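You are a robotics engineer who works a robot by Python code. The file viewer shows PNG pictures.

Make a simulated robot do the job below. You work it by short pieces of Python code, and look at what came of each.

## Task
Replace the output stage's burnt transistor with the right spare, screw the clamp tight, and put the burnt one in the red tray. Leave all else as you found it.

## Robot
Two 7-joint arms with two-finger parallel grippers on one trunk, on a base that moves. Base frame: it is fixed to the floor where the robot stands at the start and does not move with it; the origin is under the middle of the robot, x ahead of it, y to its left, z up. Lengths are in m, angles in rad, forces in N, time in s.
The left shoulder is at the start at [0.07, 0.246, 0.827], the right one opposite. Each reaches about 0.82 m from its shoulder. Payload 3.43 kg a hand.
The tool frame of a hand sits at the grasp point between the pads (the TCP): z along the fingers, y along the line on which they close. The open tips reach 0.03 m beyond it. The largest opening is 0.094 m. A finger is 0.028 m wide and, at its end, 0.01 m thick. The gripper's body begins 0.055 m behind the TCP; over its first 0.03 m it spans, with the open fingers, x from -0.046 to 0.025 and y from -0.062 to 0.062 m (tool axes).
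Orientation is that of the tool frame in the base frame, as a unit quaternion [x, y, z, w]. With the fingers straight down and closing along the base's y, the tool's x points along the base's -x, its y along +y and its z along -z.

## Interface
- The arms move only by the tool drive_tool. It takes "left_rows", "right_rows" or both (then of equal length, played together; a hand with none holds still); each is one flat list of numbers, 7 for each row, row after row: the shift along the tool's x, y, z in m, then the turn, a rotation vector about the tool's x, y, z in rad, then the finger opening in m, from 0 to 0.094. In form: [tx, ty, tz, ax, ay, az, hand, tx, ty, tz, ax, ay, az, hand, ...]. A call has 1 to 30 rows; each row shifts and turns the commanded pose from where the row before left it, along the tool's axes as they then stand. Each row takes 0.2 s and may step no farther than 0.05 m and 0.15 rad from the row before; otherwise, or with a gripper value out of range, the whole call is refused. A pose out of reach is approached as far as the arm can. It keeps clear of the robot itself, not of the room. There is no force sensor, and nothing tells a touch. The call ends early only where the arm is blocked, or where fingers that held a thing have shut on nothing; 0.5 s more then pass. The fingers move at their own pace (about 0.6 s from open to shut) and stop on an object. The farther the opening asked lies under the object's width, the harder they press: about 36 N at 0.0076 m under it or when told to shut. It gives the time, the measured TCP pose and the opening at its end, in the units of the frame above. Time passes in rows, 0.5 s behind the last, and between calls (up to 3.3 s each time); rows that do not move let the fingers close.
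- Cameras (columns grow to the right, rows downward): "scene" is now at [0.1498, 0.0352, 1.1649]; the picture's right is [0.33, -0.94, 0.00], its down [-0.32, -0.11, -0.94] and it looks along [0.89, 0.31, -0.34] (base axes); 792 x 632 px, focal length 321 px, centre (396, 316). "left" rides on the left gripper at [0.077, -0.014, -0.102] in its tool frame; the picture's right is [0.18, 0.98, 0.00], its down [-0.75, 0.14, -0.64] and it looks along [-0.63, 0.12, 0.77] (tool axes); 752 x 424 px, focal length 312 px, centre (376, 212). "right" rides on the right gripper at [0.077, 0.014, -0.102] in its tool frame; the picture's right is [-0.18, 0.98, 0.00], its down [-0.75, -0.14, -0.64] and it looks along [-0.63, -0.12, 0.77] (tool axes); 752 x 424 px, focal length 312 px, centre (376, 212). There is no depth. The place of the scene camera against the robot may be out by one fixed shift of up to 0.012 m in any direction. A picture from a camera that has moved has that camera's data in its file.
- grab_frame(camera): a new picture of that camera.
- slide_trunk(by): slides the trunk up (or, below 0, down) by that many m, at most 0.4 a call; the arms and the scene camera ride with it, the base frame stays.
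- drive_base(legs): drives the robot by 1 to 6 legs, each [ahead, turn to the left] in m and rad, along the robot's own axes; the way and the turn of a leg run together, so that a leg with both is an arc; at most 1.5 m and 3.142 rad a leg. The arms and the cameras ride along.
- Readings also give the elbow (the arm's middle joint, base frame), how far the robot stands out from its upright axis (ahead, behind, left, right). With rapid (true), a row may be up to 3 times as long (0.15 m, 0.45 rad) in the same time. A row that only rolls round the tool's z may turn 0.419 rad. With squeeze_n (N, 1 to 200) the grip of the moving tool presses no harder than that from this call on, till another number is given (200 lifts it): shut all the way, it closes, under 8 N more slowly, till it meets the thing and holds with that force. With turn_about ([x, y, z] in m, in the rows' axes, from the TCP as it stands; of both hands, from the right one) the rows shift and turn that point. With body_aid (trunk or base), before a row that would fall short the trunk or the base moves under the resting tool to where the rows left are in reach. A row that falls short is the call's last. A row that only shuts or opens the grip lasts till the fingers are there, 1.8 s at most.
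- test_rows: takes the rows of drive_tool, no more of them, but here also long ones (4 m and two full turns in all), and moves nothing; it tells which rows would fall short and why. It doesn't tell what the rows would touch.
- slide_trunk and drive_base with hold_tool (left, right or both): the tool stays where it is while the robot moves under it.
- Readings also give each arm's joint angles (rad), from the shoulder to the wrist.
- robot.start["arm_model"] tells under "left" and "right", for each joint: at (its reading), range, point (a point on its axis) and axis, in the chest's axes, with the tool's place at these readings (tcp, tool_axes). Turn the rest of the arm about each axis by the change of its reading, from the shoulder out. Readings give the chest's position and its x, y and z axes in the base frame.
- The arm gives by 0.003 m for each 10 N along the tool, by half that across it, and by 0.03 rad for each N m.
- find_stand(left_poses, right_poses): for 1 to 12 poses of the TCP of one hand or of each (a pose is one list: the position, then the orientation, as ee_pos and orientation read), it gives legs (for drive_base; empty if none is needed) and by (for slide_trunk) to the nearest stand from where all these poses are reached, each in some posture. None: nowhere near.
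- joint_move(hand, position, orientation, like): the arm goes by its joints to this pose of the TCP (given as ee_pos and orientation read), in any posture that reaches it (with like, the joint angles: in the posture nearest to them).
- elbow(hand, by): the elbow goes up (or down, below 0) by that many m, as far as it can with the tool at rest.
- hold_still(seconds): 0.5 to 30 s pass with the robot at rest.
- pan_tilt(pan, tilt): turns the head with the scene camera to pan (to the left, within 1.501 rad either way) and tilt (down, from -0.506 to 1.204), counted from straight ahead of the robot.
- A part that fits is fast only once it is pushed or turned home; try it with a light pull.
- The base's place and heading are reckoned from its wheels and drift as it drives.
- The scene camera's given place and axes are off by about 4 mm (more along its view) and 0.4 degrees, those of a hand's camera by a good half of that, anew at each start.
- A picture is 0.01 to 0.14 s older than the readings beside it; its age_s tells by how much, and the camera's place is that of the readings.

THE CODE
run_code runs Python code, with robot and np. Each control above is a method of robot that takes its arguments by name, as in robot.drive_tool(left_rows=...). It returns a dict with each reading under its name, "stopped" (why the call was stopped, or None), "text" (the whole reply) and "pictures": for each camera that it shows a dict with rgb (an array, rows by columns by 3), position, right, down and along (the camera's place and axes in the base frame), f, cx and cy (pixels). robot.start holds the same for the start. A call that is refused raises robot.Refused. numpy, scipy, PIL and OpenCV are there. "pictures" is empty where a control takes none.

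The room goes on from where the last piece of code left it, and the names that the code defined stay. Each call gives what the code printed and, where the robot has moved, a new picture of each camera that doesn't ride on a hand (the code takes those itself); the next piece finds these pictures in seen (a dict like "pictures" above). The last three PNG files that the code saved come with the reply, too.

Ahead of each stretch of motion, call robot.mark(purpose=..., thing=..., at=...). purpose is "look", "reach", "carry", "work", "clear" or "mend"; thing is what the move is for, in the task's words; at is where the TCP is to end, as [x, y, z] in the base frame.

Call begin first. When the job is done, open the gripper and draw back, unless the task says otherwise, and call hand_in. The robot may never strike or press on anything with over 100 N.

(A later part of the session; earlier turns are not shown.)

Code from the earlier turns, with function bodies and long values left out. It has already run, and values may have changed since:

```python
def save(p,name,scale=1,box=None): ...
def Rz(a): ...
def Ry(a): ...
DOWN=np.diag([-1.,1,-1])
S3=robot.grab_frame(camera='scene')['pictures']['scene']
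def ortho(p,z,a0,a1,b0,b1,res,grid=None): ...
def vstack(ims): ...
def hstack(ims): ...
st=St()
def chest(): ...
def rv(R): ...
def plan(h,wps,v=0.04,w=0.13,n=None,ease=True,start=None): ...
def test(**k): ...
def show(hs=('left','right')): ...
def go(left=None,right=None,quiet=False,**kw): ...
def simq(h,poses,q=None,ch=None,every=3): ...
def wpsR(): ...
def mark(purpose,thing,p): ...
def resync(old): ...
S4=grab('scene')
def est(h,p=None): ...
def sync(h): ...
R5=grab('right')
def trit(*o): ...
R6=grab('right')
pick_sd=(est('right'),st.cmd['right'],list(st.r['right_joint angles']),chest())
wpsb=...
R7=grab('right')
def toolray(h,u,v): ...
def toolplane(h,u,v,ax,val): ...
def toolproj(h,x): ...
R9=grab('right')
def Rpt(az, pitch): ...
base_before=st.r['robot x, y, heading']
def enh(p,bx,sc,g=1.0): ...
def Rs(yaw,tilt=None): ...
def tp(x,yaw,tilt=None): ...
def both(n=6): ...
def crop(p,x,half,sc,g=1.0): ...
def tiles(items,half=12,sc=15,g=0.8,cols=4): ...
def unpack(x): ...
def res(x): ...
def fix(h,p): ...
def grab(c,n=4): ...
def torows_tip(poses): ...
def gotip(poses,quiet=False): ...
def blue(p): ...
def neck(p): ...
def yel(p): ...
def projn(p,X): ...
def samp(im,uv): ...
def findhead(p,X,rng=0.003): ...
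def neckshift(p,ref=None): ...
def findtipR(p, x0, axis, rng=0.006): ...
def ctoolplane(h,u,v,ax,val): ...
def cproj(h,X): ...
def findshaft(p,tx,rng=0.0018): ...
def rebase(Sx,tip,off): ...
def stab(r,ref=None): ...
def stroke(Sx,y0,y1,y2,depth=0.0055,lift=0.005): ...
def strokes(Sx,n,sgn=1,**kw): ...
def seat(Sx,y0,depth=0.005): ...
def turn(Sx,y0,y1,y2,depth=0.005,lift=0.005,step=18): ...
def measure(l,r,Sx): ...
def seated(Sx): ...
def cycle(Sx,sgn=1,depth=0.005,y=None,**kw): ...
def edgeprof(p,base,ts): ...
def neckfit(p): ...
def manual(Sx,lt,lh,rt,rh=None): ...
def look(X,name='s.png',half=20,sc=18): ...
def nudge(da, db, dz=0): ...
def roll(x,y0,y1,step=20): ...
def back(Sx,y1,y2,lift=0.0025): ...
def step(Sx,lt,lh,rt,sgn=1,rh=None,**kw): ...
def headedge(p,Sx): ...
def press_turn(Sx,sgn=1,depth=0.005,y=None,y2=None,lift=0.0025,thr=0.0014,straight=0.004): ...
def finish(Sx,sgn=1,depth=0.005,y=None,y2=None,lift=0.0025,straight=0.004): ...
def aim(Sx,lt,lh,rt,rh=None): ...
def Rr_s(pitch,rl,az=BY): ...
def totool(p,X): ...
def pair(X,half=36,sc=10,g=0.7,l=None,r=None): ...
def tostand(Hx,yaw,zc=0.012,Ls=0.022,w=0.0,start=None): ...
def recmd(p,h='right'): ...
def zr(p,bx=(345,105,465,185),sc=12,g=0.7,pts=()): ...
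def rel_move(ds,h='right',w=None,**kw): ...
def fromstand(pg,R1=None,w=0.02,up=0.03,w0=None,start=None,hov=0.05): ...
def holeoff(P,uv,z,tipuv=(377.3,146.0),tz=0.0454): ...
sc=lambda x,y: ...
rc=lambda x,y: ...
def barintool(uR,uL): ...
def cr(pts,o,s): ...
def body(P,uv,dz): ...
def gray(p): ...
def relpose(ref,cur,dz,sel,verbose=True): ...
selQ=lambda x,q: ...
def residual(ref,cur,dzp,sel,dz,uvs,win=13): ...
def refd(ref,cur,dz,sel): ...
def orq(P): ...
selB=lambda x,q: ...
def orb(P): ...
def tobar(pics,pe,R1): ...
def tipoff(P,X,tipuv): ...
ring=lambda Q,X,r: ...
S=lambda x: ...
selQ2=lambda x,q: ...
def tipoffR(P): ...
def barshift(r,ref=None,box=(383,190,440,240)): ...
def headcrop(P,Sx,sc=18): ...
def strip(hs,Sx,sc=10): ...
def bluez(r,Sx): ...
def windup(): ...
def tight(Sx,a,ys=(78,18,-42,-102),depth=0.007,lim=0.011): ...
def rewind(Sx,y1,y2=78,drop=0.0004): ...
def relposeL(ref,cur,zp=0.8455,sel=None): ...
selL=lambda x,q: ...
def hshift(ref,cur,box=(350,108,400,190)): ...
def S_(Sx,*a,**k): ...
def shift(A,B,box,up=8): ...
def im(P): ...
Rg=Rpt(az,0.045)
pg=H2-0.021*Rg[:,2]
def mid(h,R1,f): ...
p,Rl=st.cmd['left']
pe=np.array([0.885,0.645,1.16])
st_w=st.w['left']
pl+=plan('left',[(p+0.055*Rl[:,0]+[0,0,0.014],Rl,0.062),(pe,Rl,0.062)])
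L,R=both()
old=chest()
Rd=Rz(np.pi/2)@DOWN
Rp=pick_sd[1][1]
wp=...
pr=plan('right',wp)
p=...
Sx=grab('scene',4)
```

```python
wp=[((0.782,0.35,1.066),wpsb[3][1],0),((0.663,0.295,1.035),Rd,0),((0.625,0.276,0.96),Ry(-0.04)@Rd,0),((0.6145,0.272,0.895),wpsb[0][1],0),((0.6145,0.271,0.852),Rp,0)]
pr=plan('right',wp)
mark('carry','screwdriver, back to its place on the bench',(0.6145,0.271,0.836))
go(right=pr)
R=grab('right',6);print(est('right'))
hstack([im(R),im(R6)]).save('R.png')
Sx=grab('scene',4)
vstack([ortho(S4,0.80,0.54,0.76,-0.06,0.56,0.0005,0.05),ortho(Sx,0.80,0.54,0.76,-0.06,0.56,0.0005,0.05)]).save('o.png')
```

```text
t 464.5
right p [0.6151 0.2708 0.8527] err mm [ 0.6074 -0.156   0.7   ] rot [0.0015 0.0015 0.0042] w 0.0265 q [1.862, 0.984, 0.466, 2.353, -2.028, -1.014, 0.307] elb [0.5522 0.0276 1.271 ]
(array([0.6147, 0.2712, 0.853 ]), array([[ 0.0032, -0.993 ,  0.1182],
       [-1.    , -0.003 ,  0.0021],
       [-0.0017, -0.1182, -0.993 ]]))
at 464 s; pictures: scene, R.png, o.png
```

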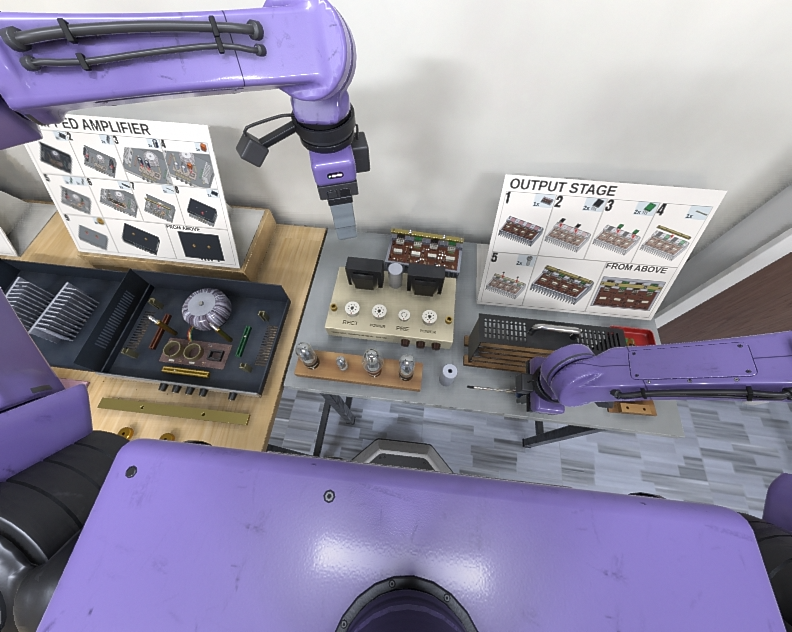

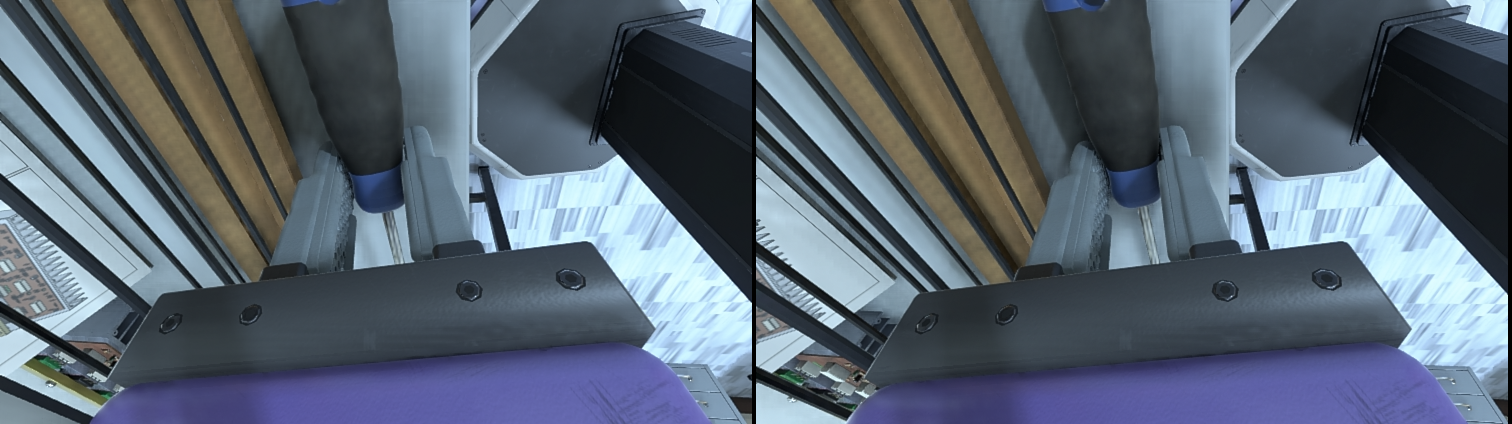

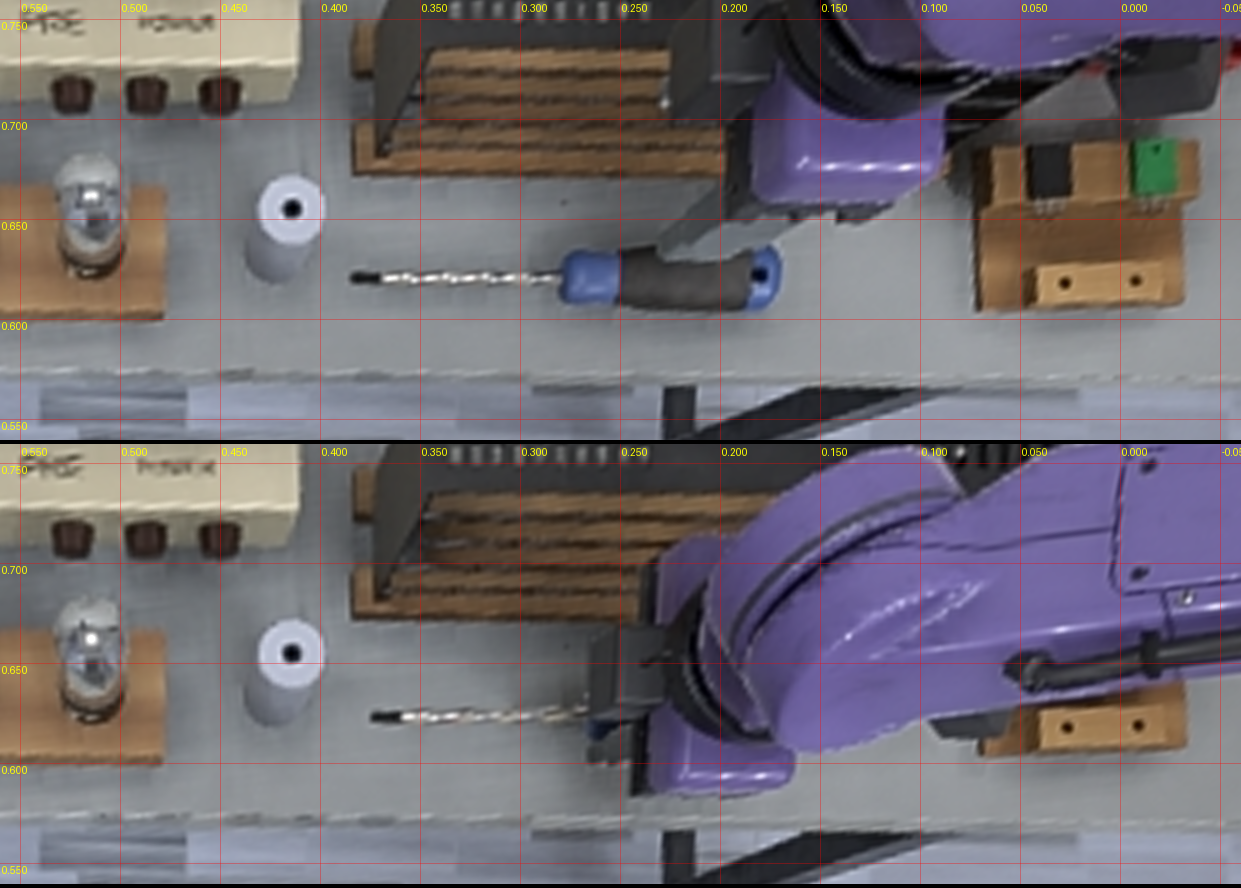

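```python
go(right=[(np.array([0.6148,0.2725,0.843]),Rp,0),(np.array([0.615,0.2735,0.837]),Rp,0),(np.array([0.615,0.2735,0.8347]),Rp,0)])
Ra=grab('right',4)
mark('clear','screwdriver',(0.615,0.2735,0.8347))
go(right=[(np.array([0.615,0.2735,0.8347]),Rp,0.046)])
R=grab('right',6)
vstack([hstack([im(Ra),im(R6)]),hstack([im(R),im(R5)])]).save('R.png')
```

```text
t 465.5
right p [0.6159 0.2719 0.836 ] err mm [ 0.9298 -1.5725  1.3   ] rot [0.0015 0.0015 0.0042] w 0.0265 q [1.789, 0.941, 0.487, 2.304, -2.079, -0.986, 0.344] elb [0.5634 0.0317 1.2587]
t 466.1
right p [0.6157 0.2721 0.8356] err mm [ 0.6805 -1.4388  0.9   ] rot [0.0016 0.0016 0.0015] w 0.0453 q [1.785, 0.941, 0.487, 2.302, -2.08, -0.986, 0.344] elb [0.5634 0.0317 1.2587]
at 466 s; pictures: scene, R.png
```

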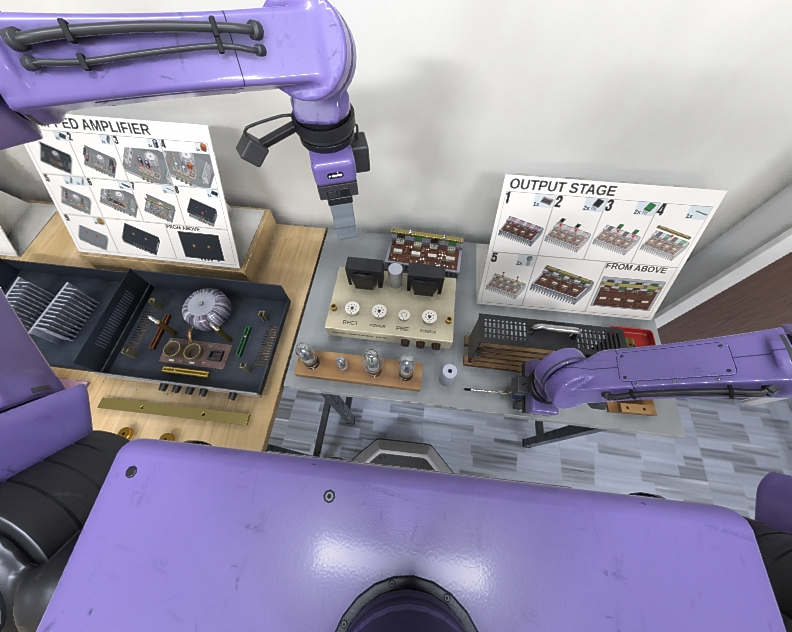

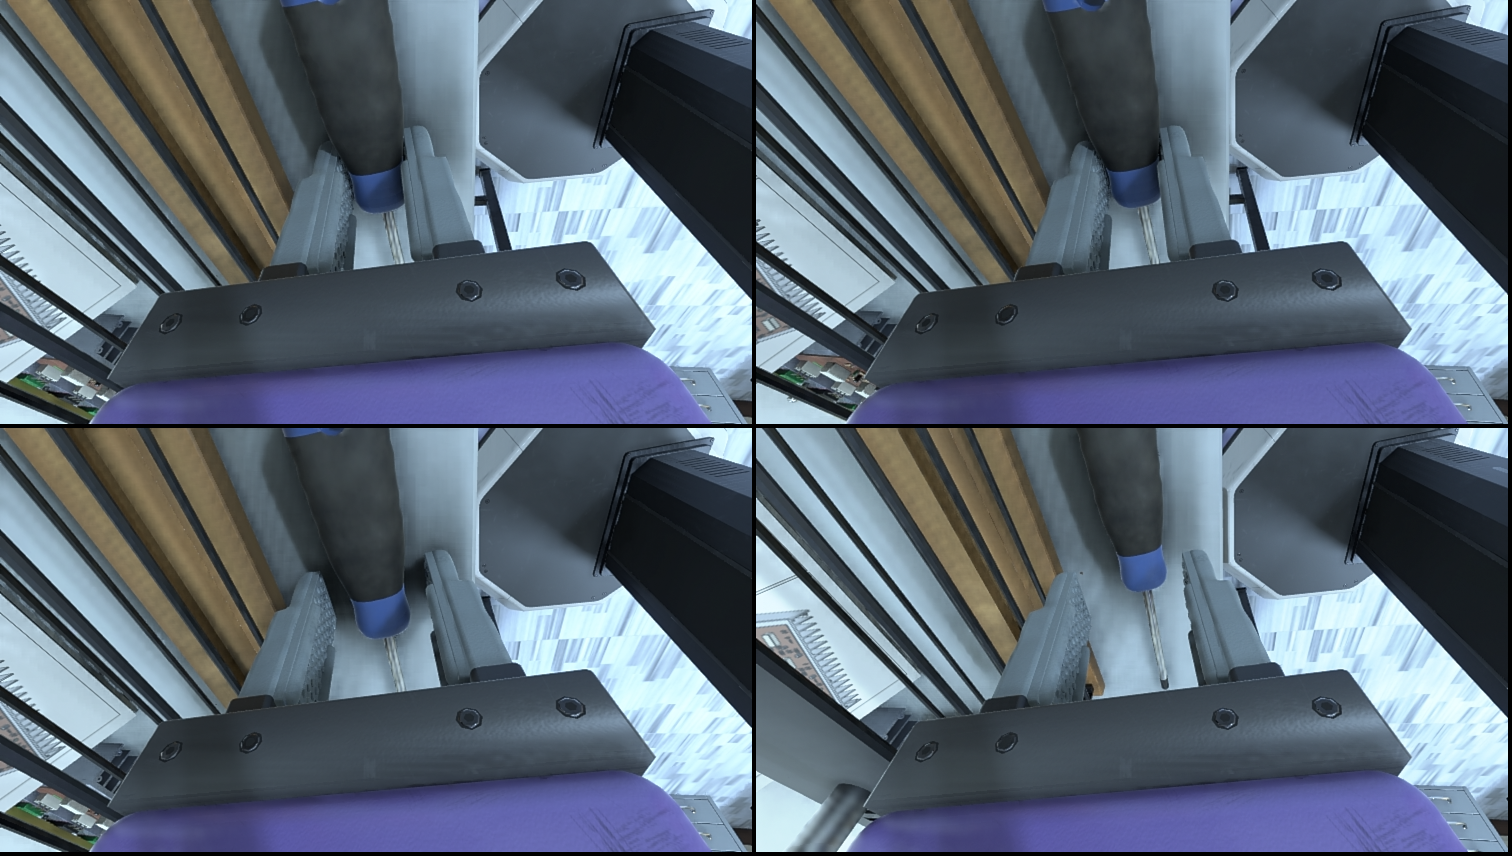

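```python
pe=(0.72,0.285,1.08)
pr=plan('right',[((0.612,0.273,0.895),wpsb[0][1],0.05),((0.622,0.275,0.965),Ry(-0.06)@Rd,0.06),((0.66,0.28,1.04),Ry(-0.06)@Rd,0.06),(pe,Ry(-0.06)@Rd,0.06)])
simq('right',pr);r=test(right=pr)
if 'every row is in reach' in r['text']:
    mark('clear','screwdriver',pe);go(right=pr)
Sx=grab('scene',8);L,R=both()
vstack([ortho(S3,0.80,0.54,1.1,-0.15,0.85,0.0008,0.1),ortho(Sx,0.80,0.54,1.1,-0.15,0.85,0.0008,0.1)]).save('o.png')
save(L,'L.png',2);save(R,'R.png',1.5)
```

```text
0 [0.6131 0.2732 0.8527] [ 1.86  0.96  0.47  2.35 -2.02 -1.01  0.32] 0.0 [0.55 0.03 1.27]
3 [0.6209 0.2748 0.96  ] [ 2.3   1.11  0.44  2.51 -1.5  -1.23  0.09] 0.0 [0.5  0.   1.32]
6 [0.6722 0.2812 1.052 ] [ 2.5   1.06  0.6   2.39 -1.03 -1.39 -0.05] 0.0 [0.49 0.01 1.36]
8 [0.72  0.285 1.08 ] [ 2.46  0.96  0.69  2.21 -0.89 -1.42 -0.15] 0.0 [0.51 0.03 1.37]
every row is in reach
t 468.4
right p [0.7203 0.2837 1.0809] err mm [ 0.26   -1.2603  0.9   ] rot [-0.0027 -0.0004  0.0045] w 0.0597 q [2.477, 0.955, 0.665, 2.213, -0.888, -1.405, -0.164] elb [0.5118 0.0364 1.3781]
at 468 s; pictures: scene, o.png, L.png, R.png
```

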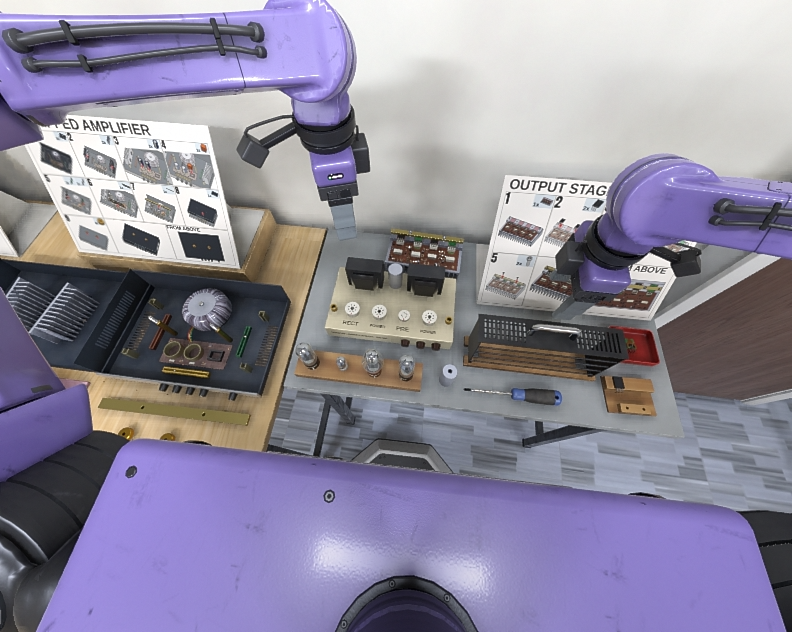

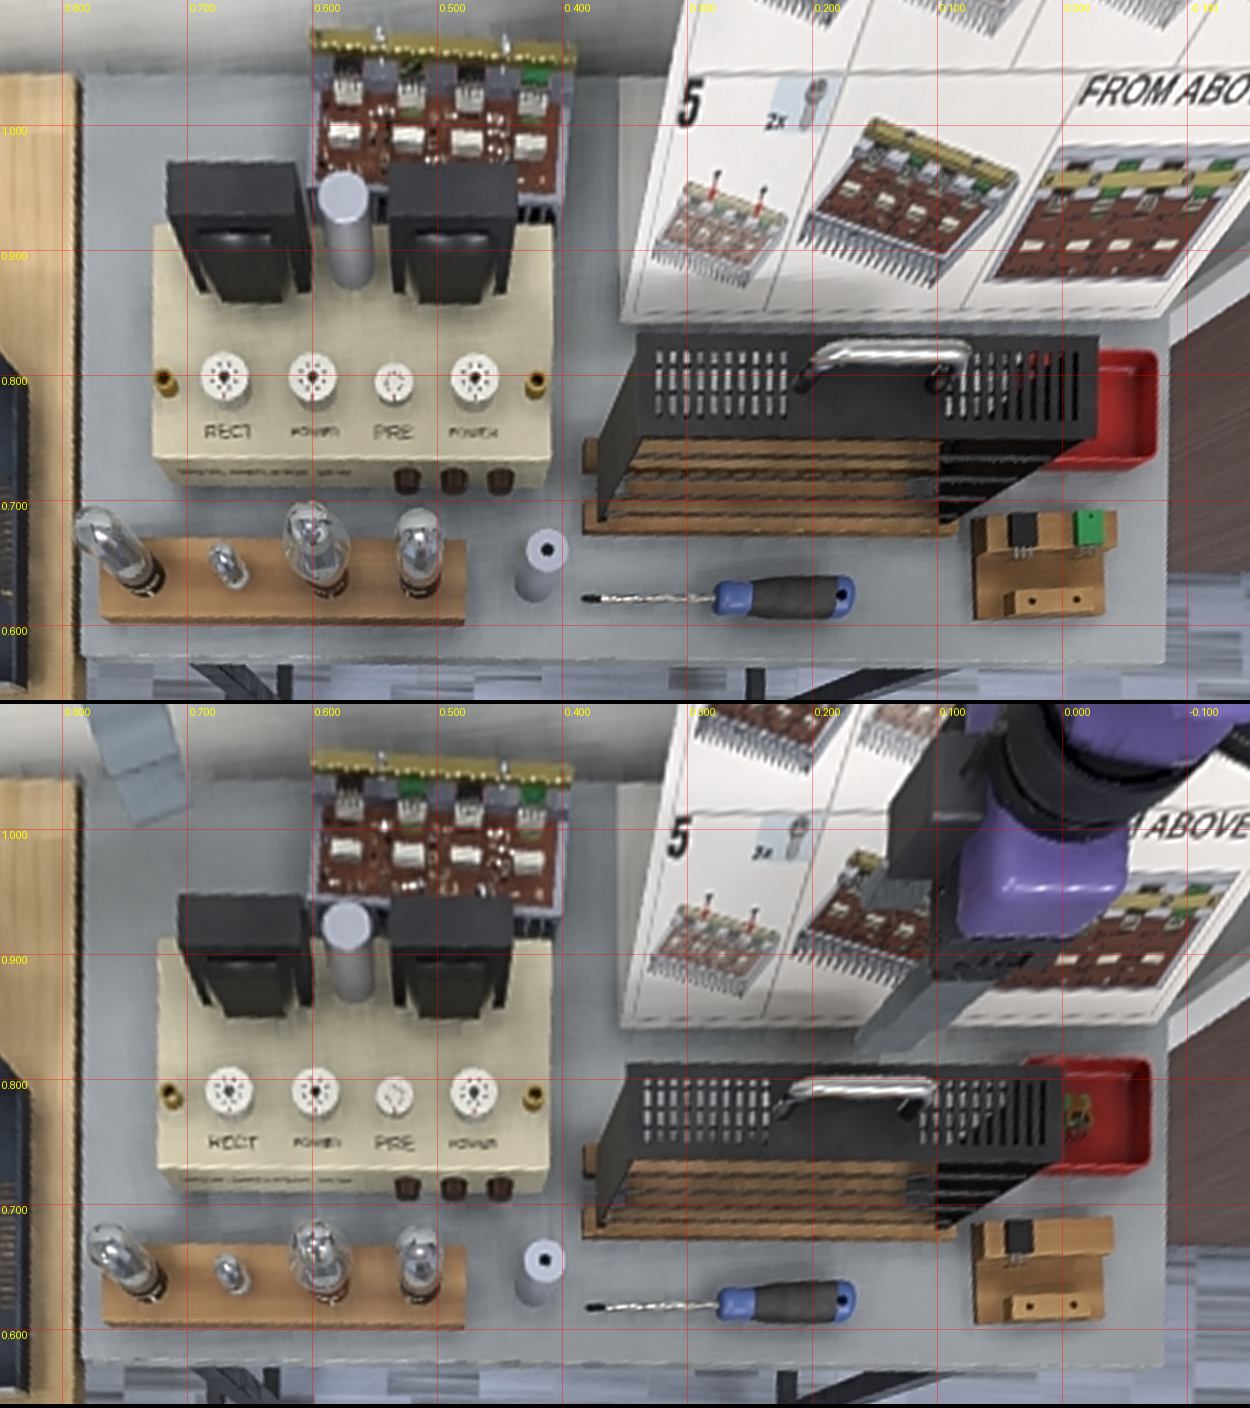

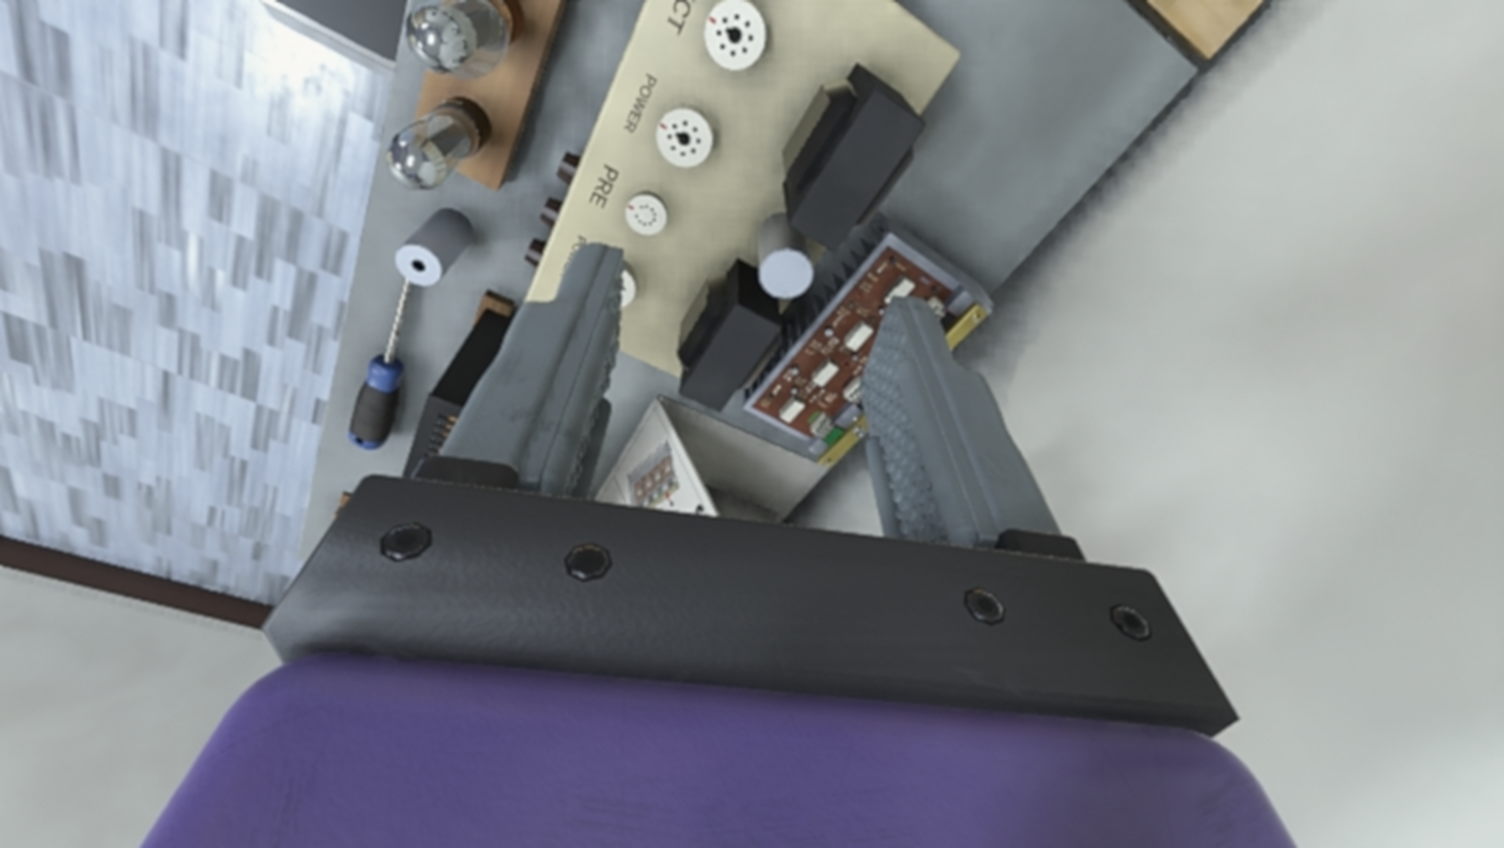

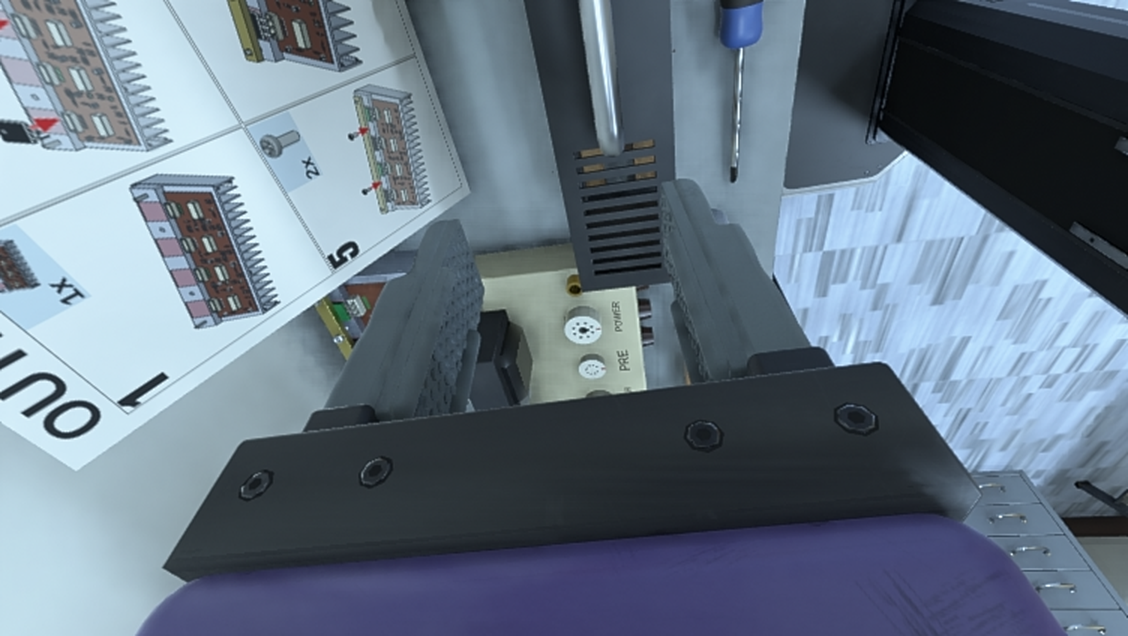

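Request:
hand_in()

```text
Handed in.
```

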